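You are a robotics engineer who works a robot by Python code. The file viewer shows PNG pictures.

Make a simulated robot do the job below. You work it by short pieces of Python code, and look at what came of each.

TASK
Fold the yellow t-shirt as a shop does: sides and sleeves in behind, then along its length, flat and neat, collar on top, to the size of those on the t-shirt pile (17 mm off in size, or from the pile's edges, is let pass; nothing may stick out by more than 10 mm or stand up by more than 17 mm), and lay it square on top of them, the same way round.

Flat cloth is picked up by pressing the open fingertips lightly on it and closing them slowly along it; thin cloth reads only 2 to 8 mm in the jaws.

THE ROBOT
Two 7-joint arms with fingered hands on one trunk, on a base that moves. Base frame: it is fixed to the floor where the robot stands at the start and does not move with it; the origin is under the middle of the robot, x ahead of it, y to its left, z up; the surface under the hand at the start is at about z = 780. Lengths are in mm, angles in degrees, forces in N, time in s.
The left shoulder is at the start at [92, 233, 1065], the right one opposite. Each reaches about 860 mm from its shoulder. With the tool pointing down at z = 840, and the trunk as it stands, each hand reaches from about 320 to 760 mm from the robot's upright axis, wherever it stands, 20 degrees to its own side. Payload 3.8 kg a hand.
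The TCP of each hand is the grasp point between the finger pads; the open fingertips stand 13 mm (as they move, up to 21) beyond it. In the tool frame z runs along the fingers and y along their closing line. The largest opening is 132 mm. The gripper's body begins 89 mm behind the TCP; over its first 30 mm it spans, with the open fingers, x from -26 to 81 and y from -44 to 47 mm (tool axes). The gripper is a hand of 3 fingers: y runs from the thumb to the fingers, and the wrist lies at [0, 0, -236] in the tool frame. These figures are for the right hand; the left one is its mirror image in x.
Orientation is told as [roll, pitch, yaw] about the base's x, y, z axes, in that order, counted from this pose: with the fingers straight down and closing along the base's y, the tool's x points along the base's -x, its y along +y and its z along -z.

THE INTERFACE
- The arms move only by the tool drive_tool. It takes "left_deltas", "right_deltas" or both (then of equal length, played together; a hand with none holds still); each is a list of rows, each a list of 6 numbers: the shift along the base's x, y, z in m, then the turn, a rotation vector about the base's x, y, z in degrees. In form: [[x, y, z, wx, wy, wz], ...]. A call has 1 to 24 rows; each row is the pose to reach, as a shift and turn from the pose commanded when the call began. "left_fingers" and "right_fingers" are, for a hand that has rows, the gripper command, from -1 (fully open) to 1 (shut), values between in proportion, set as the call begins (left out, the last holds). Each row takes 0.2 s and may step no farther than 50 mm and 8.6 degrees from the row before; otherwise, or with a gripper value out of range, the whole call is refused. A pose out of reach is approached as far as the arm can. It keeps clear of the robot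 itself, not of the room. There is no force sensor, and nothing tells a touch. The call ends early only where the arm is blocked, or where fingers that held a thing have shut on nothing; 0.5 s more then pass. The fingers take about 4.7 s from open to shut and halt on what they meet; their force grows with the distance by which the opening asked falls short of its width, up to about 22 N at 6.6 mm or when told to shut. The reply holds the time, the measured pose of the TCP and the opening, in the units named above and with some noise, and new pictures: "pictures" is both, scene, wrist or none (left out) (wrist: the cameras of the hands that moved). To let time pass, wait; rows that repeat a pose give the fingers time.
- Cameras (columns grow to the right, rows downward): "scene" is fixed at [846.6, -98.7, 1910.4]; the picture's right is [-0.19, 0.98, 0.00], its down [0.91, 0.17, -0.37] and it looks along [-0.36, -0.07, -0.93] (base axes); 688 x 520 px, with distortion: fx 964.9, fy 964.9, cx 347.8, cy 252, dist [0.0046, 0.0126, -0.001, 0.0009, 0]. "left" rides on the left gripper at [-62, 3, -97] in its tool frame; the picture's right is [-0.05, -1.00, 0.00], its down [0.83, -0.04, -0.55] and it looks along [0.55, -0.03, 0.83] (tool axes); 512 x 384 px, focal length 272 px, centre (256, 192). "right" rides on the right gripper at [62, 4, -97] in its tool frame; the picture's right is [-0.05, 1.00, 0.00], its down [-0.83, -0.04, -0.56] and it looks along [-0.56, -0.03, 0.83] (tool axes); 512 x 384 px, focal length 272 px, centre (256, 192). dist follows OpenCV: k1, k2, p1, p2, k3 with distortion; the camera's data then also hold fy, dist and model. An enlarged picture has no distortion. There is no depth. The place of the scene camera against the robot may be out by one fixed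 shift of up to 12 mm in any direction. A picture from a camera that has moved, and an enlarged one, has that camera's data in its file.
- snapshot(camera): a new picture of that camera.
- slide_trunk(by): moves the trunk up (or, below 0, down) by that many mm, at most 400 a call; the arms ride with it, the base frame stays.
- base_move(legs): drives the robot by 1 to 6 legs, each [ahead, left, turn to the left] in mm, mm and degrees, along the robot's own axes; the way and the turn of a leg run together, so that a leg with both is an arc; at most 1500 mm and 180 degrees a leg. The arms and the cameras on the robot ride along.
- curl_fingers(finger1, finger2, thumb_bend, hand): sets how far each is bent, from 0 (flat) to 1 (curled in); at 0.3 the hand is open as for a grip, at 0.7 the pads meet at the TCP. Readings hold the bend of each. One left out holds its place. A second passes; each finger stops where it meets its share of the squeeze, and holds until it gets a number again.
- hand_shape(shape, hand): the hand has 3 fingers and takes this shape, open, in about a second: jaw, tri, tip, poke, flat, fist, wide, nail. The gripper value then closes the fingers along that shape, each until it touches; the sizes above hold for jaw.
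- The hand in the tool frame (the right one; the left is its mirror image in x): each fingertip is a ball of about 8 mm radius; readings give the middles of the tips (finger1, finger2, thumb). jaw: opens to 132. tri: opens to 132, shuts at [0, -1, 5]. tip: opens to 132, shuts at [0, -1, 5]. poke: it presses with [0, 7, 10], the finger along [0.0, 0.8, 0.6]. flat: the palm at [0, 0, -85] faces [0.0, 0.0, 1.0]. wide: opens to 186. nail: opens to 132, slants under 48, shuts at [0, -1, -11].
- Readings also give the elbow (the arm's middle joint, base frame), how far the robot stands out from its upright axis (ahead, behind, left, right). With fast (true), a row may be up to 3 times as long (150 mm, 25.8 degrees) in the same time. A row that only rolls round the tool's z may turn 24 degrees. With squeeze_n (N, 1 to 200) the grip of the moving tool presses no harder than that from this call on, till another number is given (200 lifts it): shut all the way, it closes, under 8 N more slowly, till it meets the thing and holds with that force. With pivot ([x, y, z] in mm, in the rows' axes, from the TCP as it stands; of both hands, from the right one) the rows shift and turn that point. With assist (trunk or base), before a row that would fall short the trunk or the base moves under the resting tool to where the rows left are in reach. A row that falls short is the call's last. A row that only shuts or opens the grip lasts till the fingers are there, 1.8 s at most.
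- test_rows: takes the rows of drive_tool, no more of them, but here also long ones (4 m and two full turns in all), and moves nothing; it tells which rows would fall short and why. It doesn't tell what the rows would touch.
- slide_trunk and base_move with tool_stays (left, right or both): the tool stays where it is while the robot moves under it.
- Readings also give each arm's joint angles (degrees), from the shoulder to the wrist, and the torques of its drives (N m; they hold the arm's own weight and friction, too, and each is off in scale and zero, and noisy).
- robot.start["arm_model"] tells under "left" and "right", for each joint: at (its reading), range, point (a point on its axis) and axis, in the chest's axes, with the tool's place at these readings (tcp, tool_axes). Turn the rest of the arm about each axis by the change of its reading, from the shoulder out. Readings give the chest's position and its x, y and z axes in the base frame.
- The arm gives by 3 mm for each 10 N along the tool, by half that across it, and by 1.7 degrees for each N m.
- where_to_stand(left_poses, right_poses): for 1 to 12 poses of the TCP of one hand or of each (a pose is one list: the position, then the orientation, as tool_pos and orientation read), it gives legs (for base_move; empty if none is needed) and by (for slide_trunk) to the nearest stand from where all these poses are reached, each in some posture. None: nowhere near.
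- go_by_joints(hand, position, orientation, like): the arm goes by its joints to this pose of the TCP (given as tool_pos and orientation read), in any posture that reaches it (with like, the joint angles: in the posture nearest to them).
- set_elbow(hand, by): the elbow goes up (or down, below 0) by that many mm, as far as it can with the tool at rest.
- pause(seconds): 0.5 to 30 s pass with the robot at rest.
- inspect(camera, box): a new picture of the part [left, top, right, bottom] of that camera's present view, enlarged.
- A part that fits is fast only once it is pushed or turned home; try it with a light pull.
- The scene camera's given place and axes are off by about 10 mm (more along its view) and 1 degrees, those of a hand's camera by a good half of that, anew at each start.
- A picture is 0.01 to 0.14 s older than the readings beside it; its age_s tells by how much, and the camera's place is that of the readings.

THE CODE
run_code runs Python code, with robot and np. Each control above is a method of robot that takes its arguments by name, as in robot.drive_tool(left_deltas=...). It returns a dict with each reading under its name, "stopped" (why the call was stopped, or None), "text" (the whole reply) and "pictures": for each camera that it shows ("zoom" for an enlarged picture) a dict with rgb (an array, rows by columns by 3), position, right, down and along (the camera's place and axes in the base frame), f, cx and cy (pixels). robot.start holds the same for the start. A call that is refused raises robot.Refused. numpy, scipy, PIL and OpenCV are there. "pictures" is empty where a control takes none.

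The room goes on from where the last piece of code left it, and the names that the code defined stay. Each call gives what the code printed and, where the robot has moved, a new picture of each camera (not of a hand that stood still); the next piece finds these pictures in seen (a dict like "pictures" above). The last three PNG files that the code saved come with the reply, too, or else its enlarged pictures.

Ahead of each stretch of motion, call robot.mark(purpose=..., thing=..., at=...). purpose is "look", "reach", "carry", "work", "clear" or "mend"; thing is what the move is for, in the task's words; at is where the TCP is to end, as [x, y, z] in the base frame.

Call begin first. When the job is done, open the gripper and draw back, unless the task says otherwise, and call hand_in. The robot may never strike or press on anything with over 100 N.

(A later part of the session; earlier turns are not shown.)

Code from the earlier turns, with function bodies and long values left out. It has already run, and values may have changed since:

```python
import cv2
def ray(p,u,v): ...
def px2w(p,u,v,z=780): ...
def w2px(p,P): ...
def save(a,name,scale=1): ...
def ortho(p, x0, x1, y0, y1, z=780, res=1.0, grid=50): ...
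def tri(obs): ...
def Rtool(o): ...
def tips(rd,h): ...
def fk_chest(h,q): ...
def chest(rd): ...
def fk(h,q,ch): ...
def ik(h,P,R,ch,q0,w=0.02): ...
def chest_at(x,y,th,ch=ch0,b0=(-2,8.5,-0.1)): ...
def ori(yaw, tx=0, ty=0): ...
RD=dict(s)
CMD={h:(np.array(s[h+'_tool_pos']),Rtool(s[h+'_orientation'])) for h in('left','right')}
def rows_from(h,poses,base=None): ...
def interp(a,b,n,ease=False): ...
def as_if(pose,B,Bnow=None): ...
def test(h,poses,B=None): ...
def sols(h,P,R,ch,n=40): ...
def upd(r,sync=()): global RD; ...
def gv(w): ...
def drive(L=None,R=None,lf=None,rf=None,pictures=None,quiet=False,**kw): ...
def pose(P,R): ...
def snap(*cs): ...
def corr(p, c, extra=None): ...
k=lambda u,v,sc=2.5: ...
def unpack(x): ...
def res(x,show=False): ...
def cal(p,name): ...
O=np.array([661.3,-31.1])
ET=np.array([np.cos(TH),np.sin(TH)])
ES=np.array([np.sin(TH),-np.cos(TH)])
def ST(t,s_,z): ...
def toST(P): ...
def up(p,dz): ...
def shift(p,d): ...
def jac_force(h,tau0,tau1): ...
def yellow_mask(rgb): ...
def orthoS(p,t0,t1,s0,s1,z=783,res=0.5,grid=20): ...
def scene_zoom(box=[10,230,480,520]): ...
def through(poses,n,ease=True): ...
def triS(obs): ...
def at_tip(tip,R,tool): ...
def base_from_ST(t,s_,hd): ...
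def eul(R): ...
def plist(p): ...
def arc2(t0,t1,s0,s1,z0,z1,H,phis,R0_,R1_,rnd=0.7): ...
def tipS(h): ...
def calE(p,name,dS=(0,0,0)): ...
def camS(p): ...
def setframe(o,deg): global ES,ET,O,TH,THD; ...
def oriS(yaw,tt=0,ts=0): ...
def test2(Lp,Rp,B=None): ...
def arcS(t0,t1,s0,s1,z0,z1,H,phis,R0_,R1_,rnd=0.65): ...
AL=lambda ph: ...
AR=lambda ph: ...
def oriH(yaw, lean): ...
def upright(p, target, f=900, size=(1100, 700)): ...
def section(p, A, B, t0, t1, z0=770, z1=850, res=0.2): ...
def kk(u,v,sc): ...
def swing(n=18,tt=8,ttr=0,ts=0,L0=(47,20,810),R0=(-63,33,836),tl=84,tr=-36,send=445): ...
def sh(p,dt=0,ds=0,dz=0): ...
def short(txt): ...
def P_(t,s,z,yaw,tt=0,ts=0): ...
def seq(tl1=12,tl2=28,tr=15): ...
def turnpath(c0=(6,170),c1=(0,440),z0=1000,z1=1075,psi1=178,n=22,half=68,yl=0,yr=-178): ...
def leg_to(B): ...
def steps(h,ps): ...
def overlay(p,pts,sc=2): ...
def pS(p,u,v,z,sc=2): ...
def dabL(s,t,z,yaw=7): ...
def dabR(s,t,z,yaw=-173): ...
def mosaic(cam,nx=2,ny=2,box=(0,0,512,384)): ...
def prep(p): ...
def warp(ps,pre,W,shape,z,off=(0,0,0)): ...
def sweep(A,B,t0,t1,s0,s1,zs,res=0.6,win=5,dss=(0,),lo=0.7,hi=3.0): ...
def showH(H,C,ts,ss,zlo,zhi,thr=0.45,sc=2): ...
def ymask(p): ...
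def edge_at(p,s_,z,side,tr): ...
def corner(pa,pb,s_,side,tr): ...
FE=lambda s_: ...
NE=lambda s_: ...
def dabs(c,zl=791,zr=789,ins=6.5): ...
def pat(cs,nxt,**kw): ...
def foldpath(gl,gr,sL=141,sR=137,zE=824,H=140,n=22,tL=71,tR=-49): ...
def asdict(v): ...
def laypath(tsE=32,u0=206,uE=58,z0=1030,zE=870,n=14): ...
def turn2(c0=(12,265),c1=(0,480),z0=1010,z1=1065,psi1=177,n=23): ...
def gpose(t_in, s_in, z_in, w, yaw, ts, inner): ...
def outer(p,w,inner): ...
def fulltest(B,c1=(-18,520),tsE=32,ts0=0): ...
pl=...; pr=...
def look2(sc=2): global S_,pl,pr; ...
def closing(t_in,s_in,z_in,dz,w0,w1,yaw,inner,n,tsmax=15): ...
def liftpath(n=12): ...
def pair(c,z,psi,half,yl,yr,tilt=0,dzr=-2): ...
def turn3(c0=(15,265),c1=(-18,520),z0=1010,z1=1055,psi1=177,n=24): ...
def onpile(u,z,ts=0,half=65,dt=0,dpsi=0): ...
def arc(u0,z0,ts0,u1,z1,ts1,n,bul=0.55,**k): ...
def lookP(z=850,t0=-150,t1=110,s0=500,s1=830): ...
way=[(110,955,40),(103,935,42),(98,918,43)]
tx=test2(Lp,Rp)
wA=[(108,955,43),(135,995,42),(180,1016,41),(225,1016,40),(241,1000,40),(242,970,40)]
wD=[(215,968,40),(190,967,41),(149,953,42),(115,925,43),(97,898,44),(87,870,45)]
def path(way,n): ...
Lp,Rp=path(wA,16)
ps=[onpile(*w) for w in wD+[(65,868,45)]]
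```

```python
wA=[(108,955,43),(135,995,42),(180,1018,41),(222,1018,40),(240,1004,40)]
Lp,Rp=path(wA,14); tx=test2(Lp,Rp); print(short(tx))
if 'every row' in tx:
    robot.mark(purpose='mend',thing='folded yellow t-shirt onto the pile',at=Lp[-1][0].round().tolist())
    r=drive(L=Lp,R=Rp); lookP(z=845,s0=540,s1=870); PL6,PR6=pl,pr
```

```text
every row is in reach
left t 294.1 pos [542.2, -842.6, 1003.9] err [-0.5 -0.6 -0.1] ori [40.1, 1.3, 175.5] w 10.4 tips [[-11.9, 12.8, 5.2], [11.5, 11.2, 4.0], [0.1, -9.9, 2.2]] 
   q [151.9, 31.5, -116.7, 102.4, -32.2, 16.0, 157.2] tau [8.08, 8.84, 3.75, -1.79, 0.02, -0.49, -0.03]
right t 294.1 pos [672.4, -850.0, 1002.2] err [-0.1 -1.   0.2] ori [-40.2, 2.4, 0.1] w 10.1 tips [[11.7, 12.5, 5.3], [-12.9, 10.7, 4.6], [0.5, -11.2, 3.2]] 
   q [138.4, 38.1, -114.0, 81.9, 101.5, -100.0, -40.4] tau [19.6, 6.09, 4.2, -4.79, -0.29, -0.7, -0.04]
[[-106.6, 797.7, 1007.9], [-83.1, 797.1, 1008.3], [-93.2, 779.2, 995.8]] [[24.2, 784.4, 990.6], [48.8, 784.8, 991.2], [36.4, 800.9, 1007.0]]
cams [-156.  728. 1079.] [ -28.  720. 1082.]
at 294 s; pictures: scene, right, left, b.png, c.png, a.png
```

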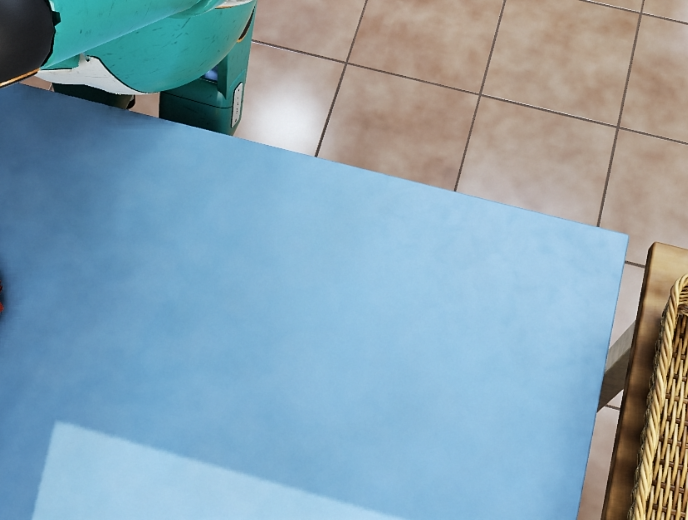

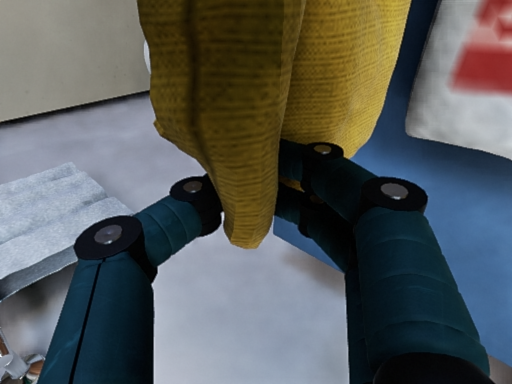

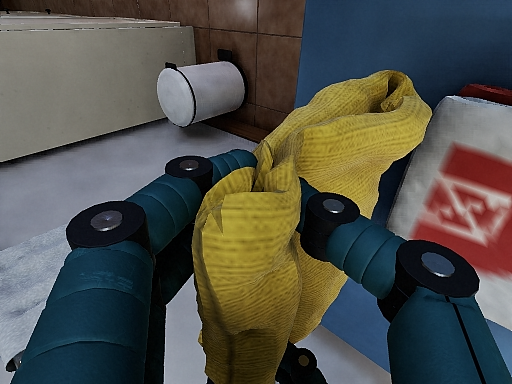

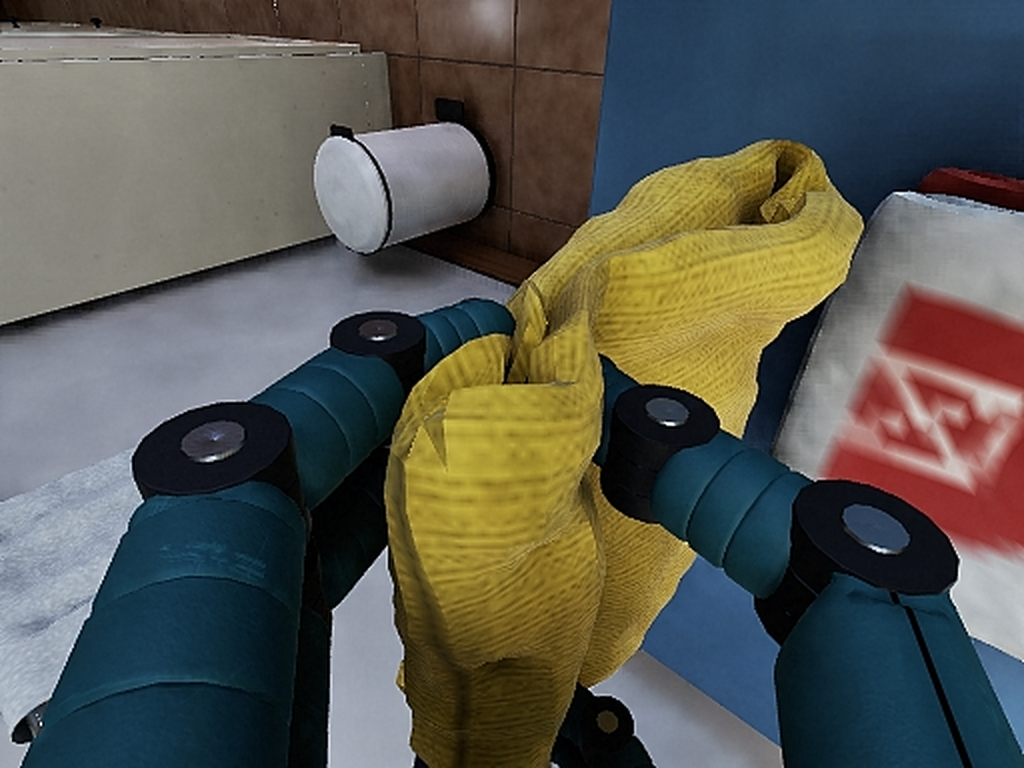

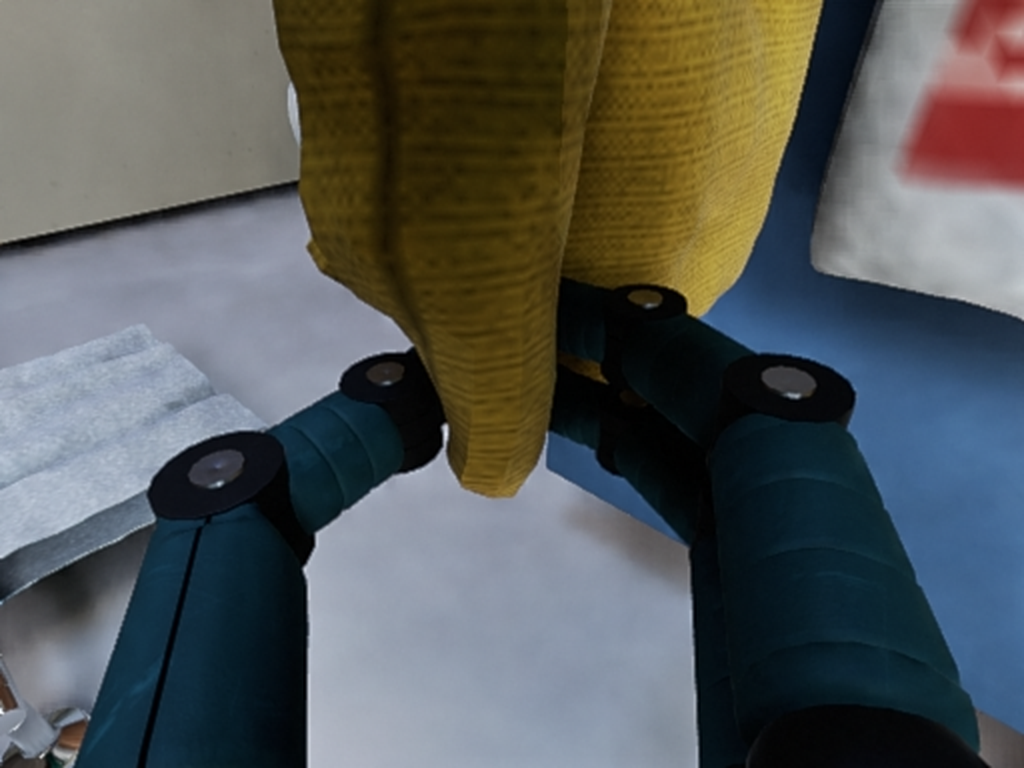

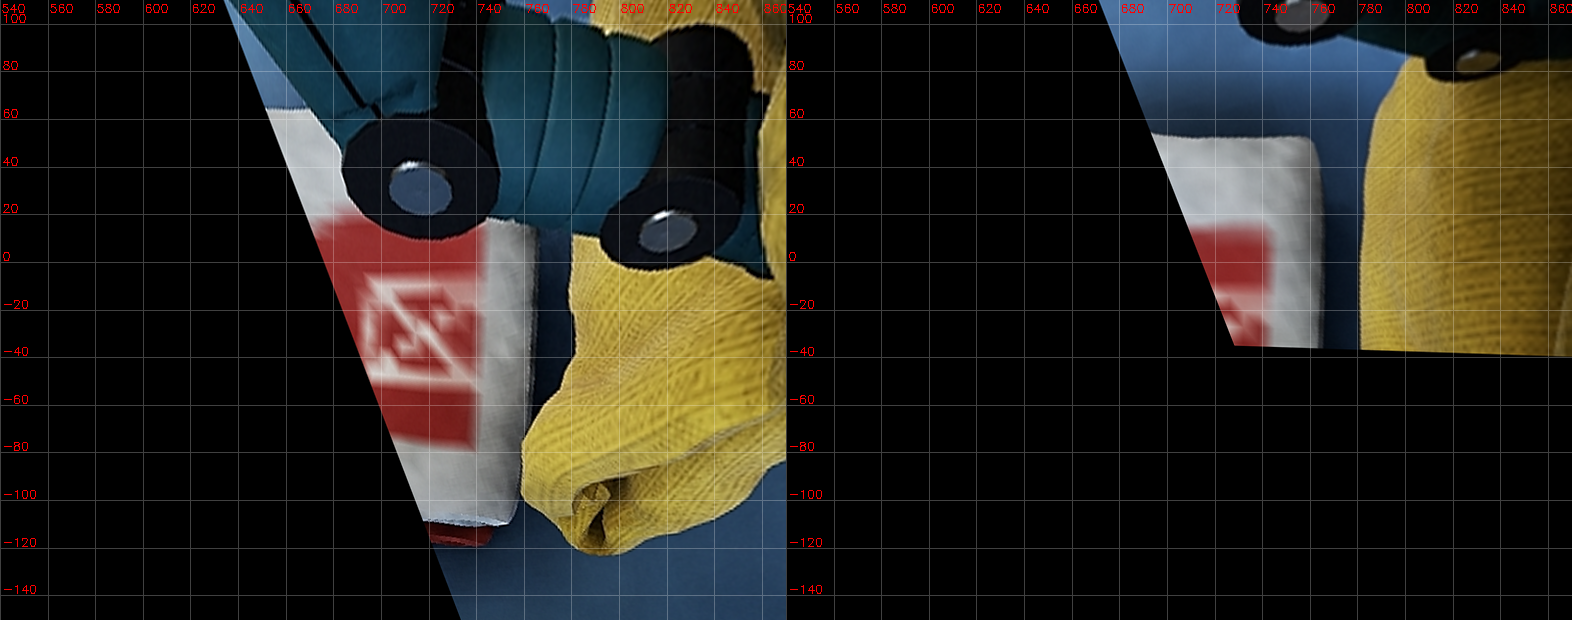

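```python
way=[(243,985,40),(240,972,40),(220,968,40),(190,966,41),(152,953,42)]
Lp,Rp=path(way,12); print(steps('left',Lp)); tx=test2(Lp,Rp); print(short(tx))
if 'every row' in tx:
    robot.mark(purpose='carry',thing='folded yellow t-shirt onto the pile',at=onpile(75,868,45)[0][0].round().tolist())
    r=drive(L=Lp,R=Rp); lookP(z=845,s0=540,s1=870); PL7,PR7=pl,pr
```

```text
(np.float64(14.45353255044781), np.float64(0.39678421856579404))
every row is in reach
left t 298.5 pos [547.4, -754.8, 953.1] err [-0.1 -0.7  0.1] ori [41.7, 1.2, 175.6] w 10.4 tips [[-11.9, 12.8, 5.2], [11.5, 11.2, 4.0], [0.1, -9.9, 2.2]] 
   q [148.3, 42.0, -125.0, 117.8, -36.0, 4.6, 150.2] tau [8.89, 5.9, 4.2, -0.92, 0.15, -0.32, -0.02]
right t 298.5 pos [676.9, -761.9, 950.5] err [-0.4 -0.8 -0.5] ori [-41.7, 2.5, -0.1] w 10.1 tips [[11.7, 12.5, 5.3], [-12.9, 10.7, 4.6], [0.5, -11.2, 3.2]] 
   q [133.8, 22.0, -113.2, 70.6, 104.1, -100.5, -35.1] tau [21.27, 8.65, 3.76, -4.27, -0.22, -0.77, -0.01]
[[-103.0, 709.8, 957.5], [-79.6, 709.1, 957.8], [-89.7, 691.5, 944.9]] [[27.0, 696.5, 938.7], [51.6, 696.9, 939.4], [39.2, 712.6, 955.6]]
cams [-152.  638. 1027.] [ -25.  630. 1029.]
at 299 s; pictures: scene, right, left, b.png, c.png, a.png
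```

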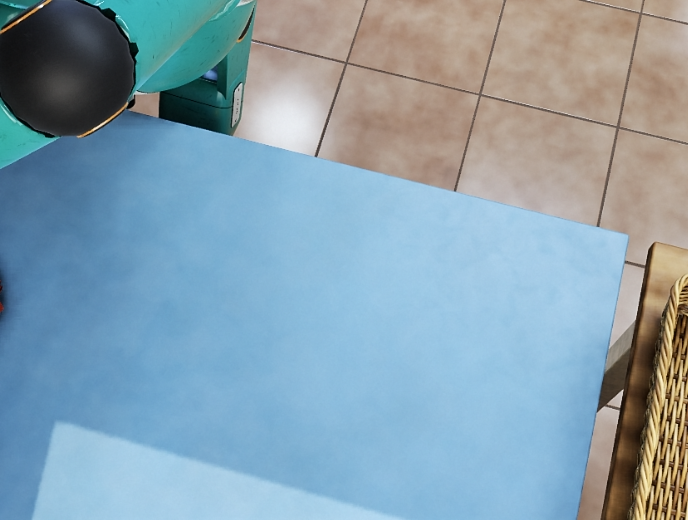

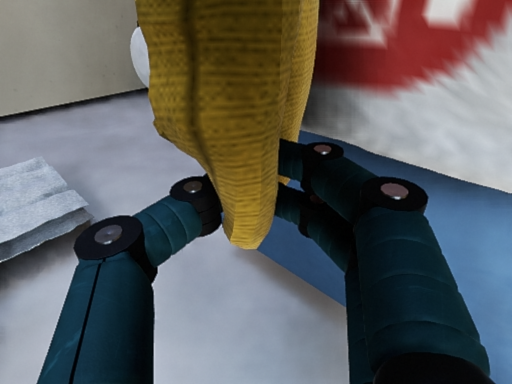

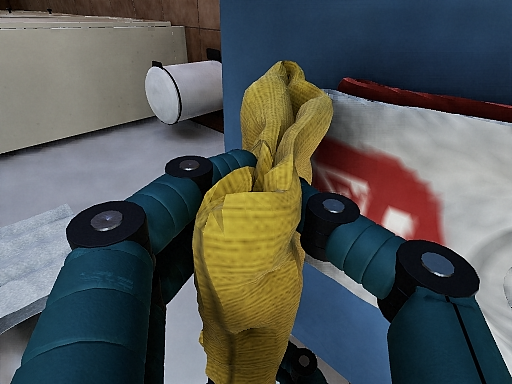

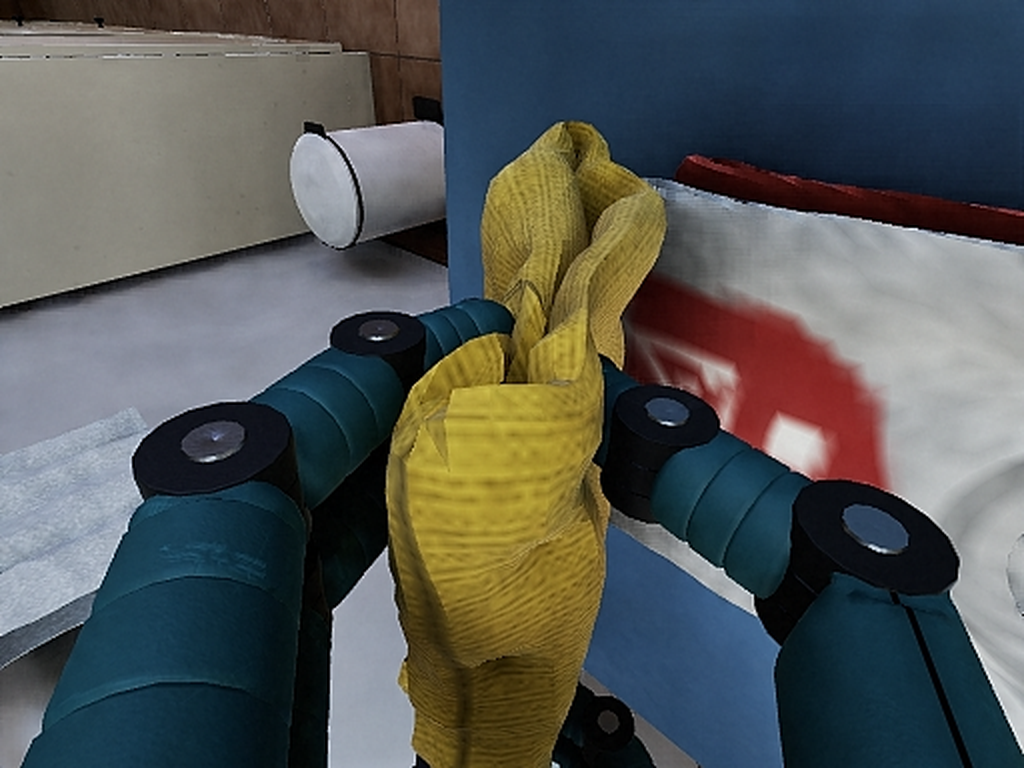

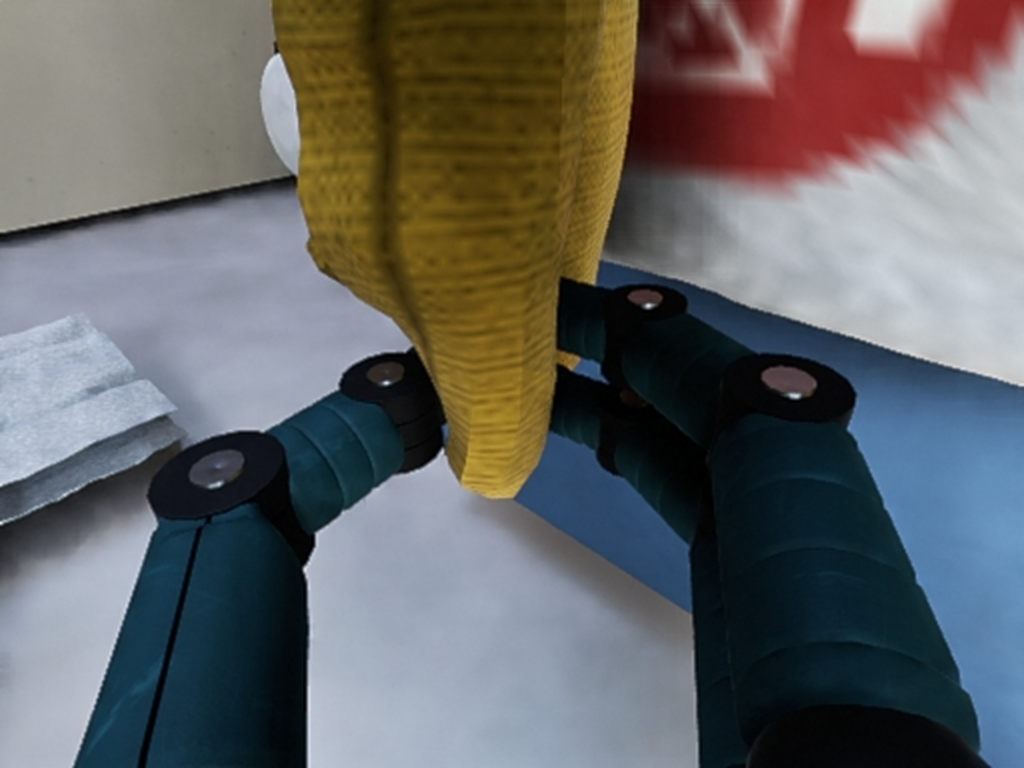

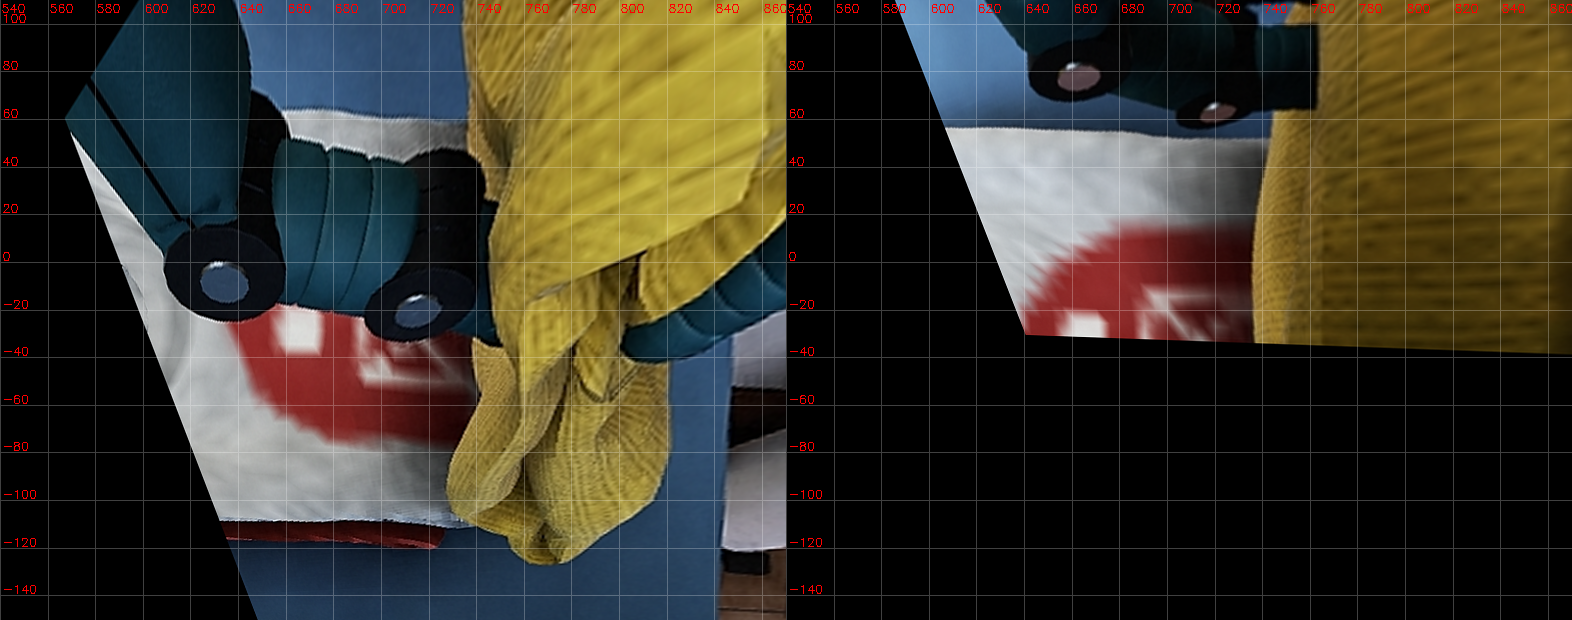

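```python
way=[(115,925,43),(95,898,44),(83,876,45)]
Lp,Rp=path(way,10); print(steps('left',Lp)); tx=test2(Lp,Rp); print(short(tx))
if 'every row' in tx:
    r=drive(L=Lp,R=Rp); lookP(z=845,s0=500,s1=830); PL8,PR8=pl,pr
```

```text
(np.float64(12.854848988576377), np.float64(0.4131003870196986))
every row is in reach
left t 301.1 pos [550.8, -685.9, 876.1] err [-0.4 -0.8  0.1] ori [44.9, 1.8, 175.7] w 10.4 tips [[-11.9, 12.8, 5.2], [11.5, 11.2, 4.0], [0.4, -10.8, 0.9]] 
   q [136.5, 49.2, -131.8, 124.6, -42.5, -6.8, 139.1] tau [8.27, 4.03, 3.32, 1.57, 0.06, -0.27, -0.07]
right t 301.1 pos [680.4, -693.3, 874.6] err [-0.6 -1.1  0.6] ori [-44.8, 2.6, -0.4] w 10.1 tips [[11.7, 12.5, 5.3], [-12.9, 10.7, 4.6], [0.5, -11.2, 3.2]] 
   q [124.4, 4.0, -113.4, 50.3, 100.9, -102.8, -35.6] tau [20.41, 8.01, 2.99, -5.06, -0.23, -0.57, -0.02]
[[-101.0, 640.5, 881.1], [-77.5, 639.9, 881.5], [-87.2, 621.5, 867.9]] [[29.2, 628.4, 862.6], [53.8, 628.9, 863.2], [41.4, 643.6, 880.2]]
cams [-151.  565.  946.] [-22. 557. 949.]
at 301 s; pictures: scene, right, left, b.png, c.png, a.png
```

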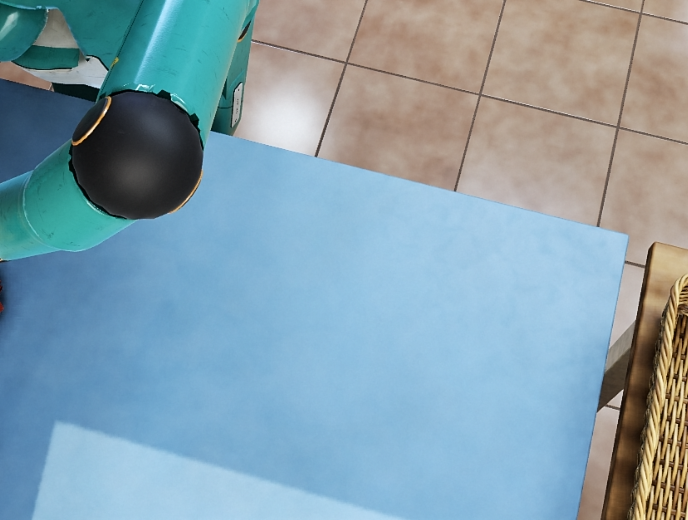

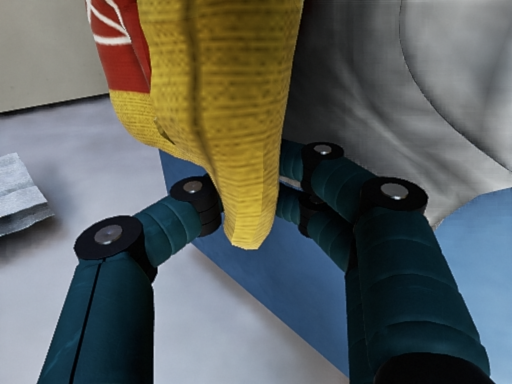

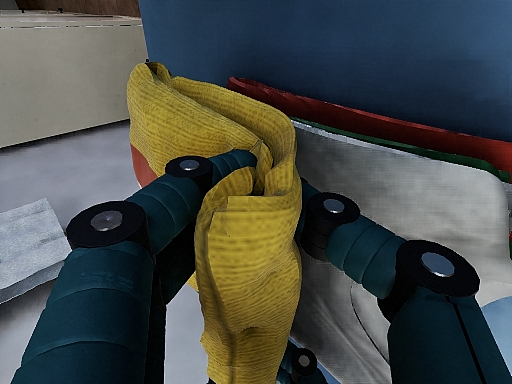

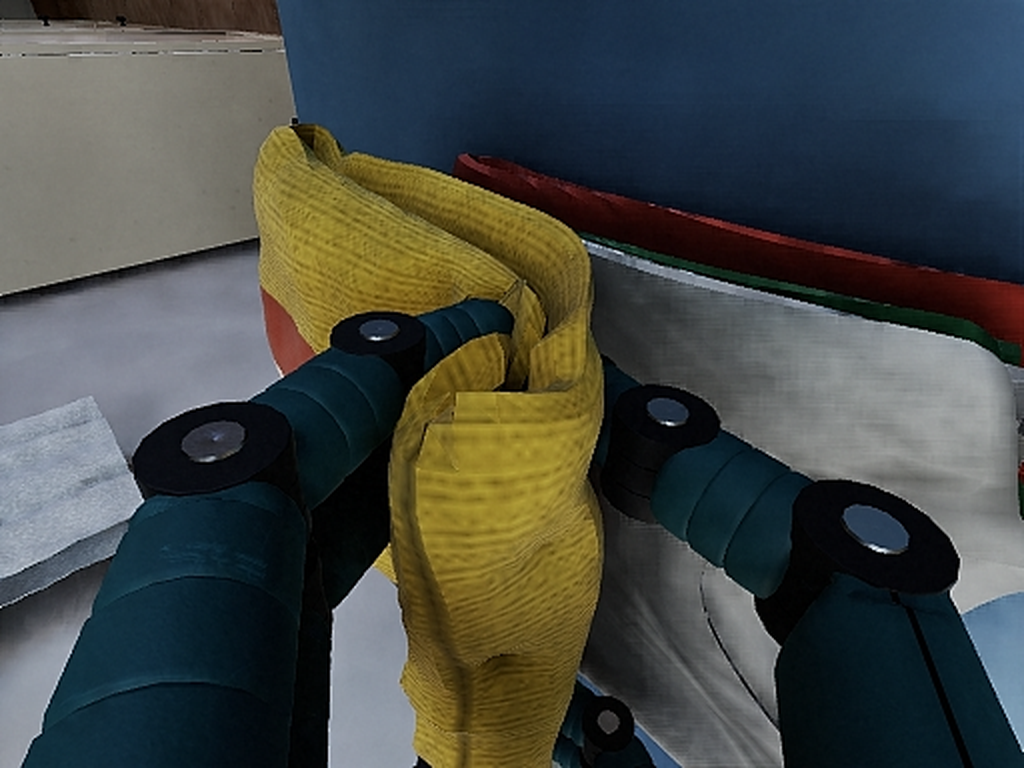

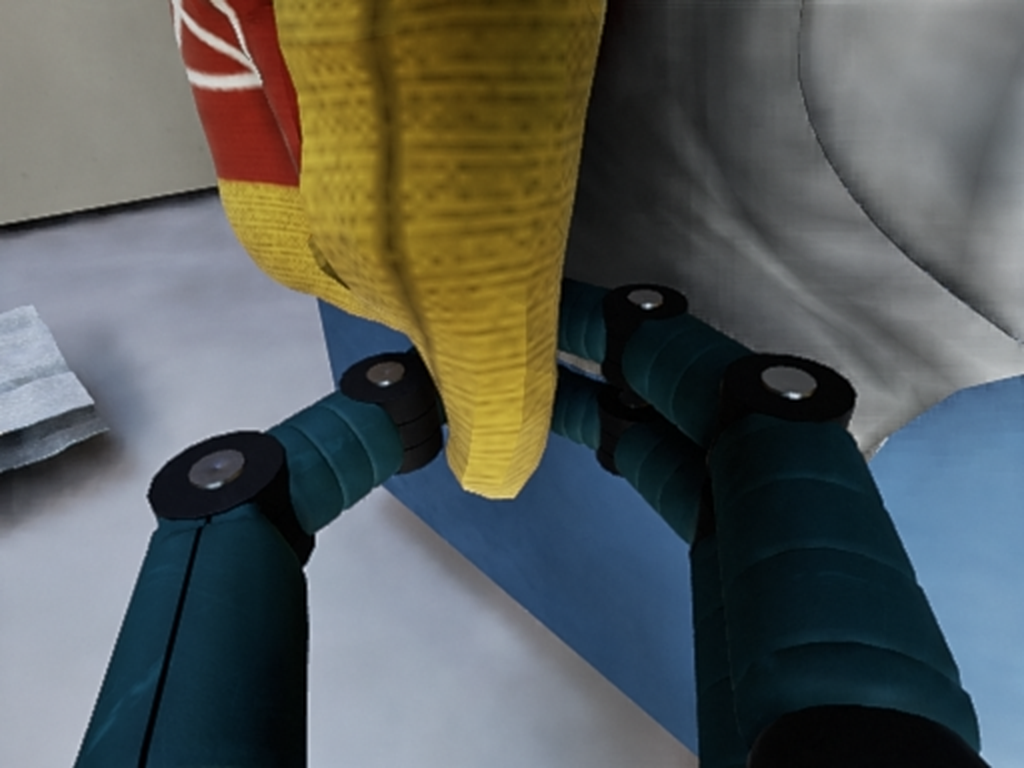

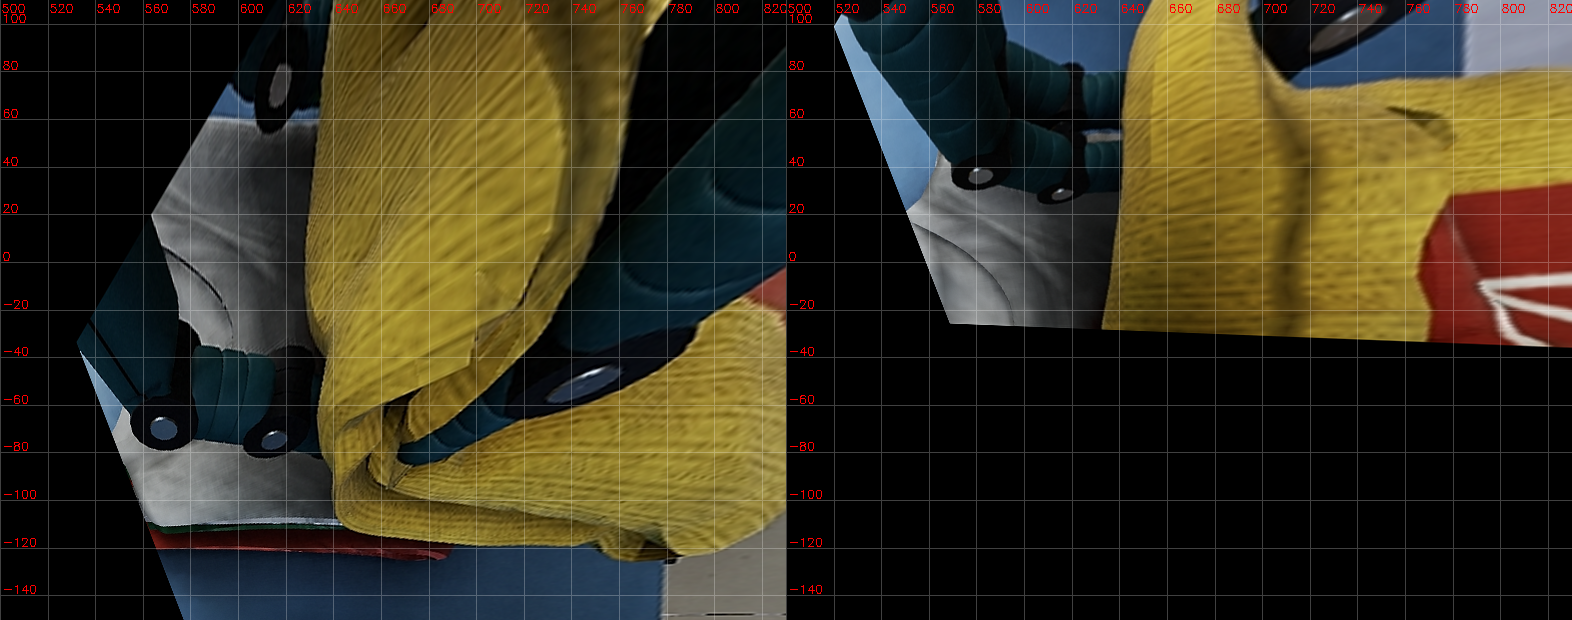

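```python
Z8=cal(robot.inspect(camera='left',box=[110,40,320,198])['pictures']['zoom'],'left'); save(Z8['rgb'],'b.png',2)
Z8r=cal(robot.inspect(camera='right',box=[60,0,300,180])['pictures']['zoom'],'right'); save(Z8r['rgb'],'c.png',2)
print(triS([(PL7,*kk(566,125,2)),(PL8,*kk(298,126,2))]))
for z_ in (840,848,856,864): print(z_,pS(PL8,298,126,z_),pS(PL8,254,175,z_),pS(PL8,262,290,z_),pS(PR8,218,182,z_),pS(PR8,180,30,z_),pS(PR8,250,255,z_))
def side(p,tpl,s0=520,s1=820,z0=770,z1=920,res=0.25):
    ss=np.arange(s0,s1,res); zs=np.arange(z1,z0,-res); Zz,Ss=np.meshgrid(zs,ss,indexing='ij')
    W=O+tpl*ET+Ss.reshape(-1,1)*ES; uv,d=w2px(p,np.c_[W,Zz.reshape(-1)]); uv[d<=0]=-1
    m=uv.reshape(Ss.shape+(2,)).astype(np.float32); im=cv2.remap(p['rgb'],m[...,0],m[...,1],cv2.INTER_CUBIC).copy(); ov=im.copy()
    for s_ in range(s0,s1,20): cv2.line(ov,(int((s_-s0)/res),0),(int((s_-s0)/res),im.shape[0]),(255,255,255),1)
    for z in range(z0,z1,10): cv2.line(ov,(0,int((z1-z)/res)),(im.shape[1],int((z1-z)/res)),(255,255,255),1)
    im=cv2.addWeighted(ov,0.2,im,0.8,0)
    for s_ in range(s0,s1,20): cv2.putText(im,str(s_),(int((s_-s0)/res)+1,12),0,0.45,(255,0,0),1)
    for z in range(z0,z1,10): cv2.putText(im,str(z),(2,int((z1-z)/res)-2),0,0.45,(255,0,0),1)
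    return im
save(side(PL8,-115),'a.png')
```

```text
(array([-125.5,  770.2,  849.2]), [[-0.0, 0.7], [-0.1, -0.7]])
840 [-122.7  789.9  840. ] [-96.8 847.2 840. ] [-28.7 879.4 840. ] [ 42.2 883.4 840. ] [-26.3 876.  840. ] [ 78.6 866.3 840. ]
848 [-124.8  772.9  848. ] [-100.8  825.9  848. ] [-37.9 855.6 848. ] [ 37.5 859.5 848. ] [-26.  852.7 848. ] [ 71.2 843.6 848. ]
856 [-126.9  755.9  856. ] [-104.9  804.5  856. ] [-47.1 831.9 856. ] [ 32.8 835.6 856. ] [-25.7 829.3 856. ] [ 63.9 821.  856. ]
864 [-129.   738.9  864. ] [-109.   783.2  864. ] [-56.3 808.1 864. ] [ 28.  811.7 864. ] [-25.4 805.9 864. ] [ 56.5 798.3 864. ]
at 304 s; pictures: b.png, c.png, a.png
```

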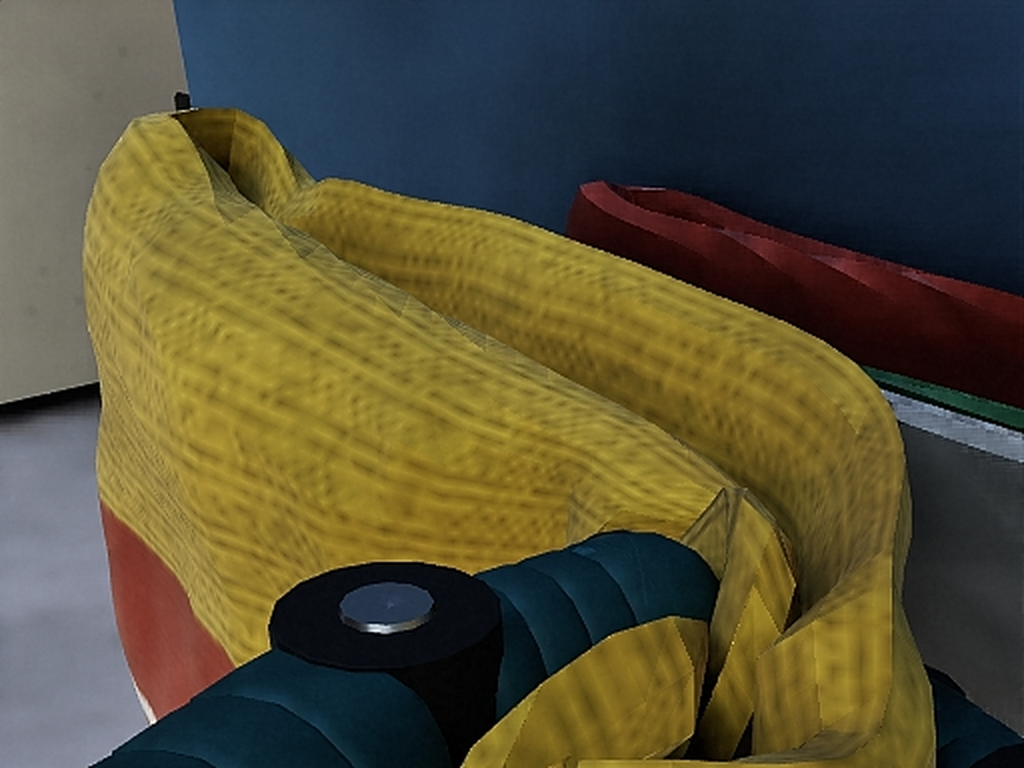

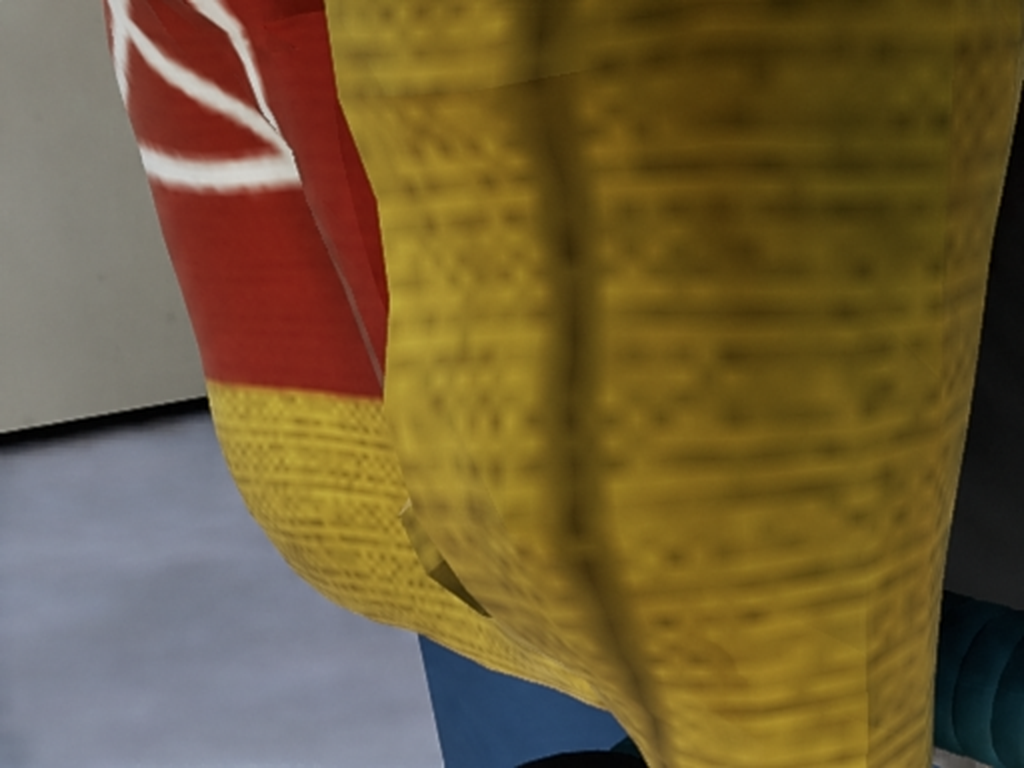

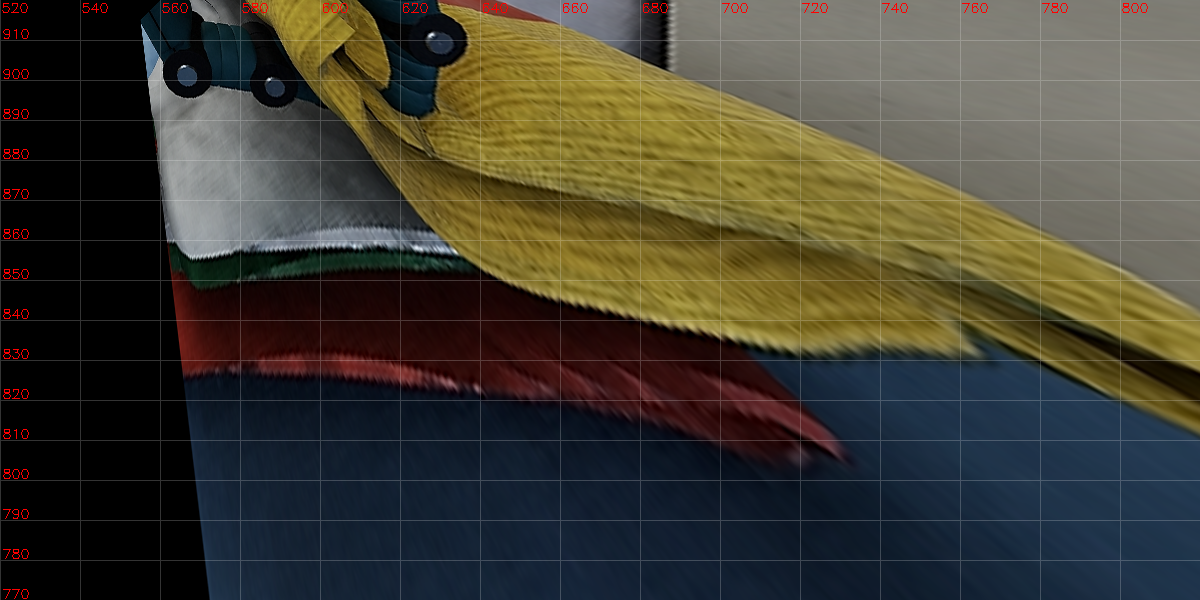

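```python
a,b=onpile(79,870,45,dt=3.5,dpsi=1.4)
Lp=interp(CMD['left'],a,3); Rp=interp(CMD['right'],b,3); tx=test2(Lp,Rp); print(short(tx))
if 'every row' in tx:
    r=drive(L=Lp,R=Rp); lookP(z=850,s0=500,s1=830); PL9,PR9=pl,pr
```

```text
every row is in reach
left t 304.6 pos [554.2, -683.8, 870.4] err [-0.6 -1.   0.4] ori [44.9, 1.4, 176.8] w 10.4 tips [[-11.9, 12.8, 5.2], [11.5, 11.2, 4.0], [-0.8, -10.3, 1.8]] 
   q [135.8, 48.9, -132.3, 124.3, -42.0, -7.7, 139.0] tau [8.55, 3.6, 3.26, 1.04, 0.0, -0.4, 0.02]
right t 304.6 pos [684.4, -687.7, 867.9] err [-0.4 -1.  -0.1] ori [-44.7, 2.8, 1.2] w 10.1 tips [[11.7, 12.5, 5.3], [-12.9, 10.7, 4.6], [0.5, -11.2, 3.2]] 
   q [123.6, 2.4, -113.6, 48.2, 99.8, -102.3, -37.4] tau [21.26, 8.95, 2.73, -3.86, -0.3, -0.45, -0.05]
[[-97.4, 638.6, 875.5], [-73.9, 637.5, 875.8], [-85.3, 620.3, 861.8]] [[32.9, 623.1, 855.9], [57.5, 622.9, 856.5], [45.5, 637.9, 873.5]]
cams [-148.  564.  940.] [-20. 553. 943.]
at 305 s; pictures: scene, right, left, b.png, c.png, a.png
```

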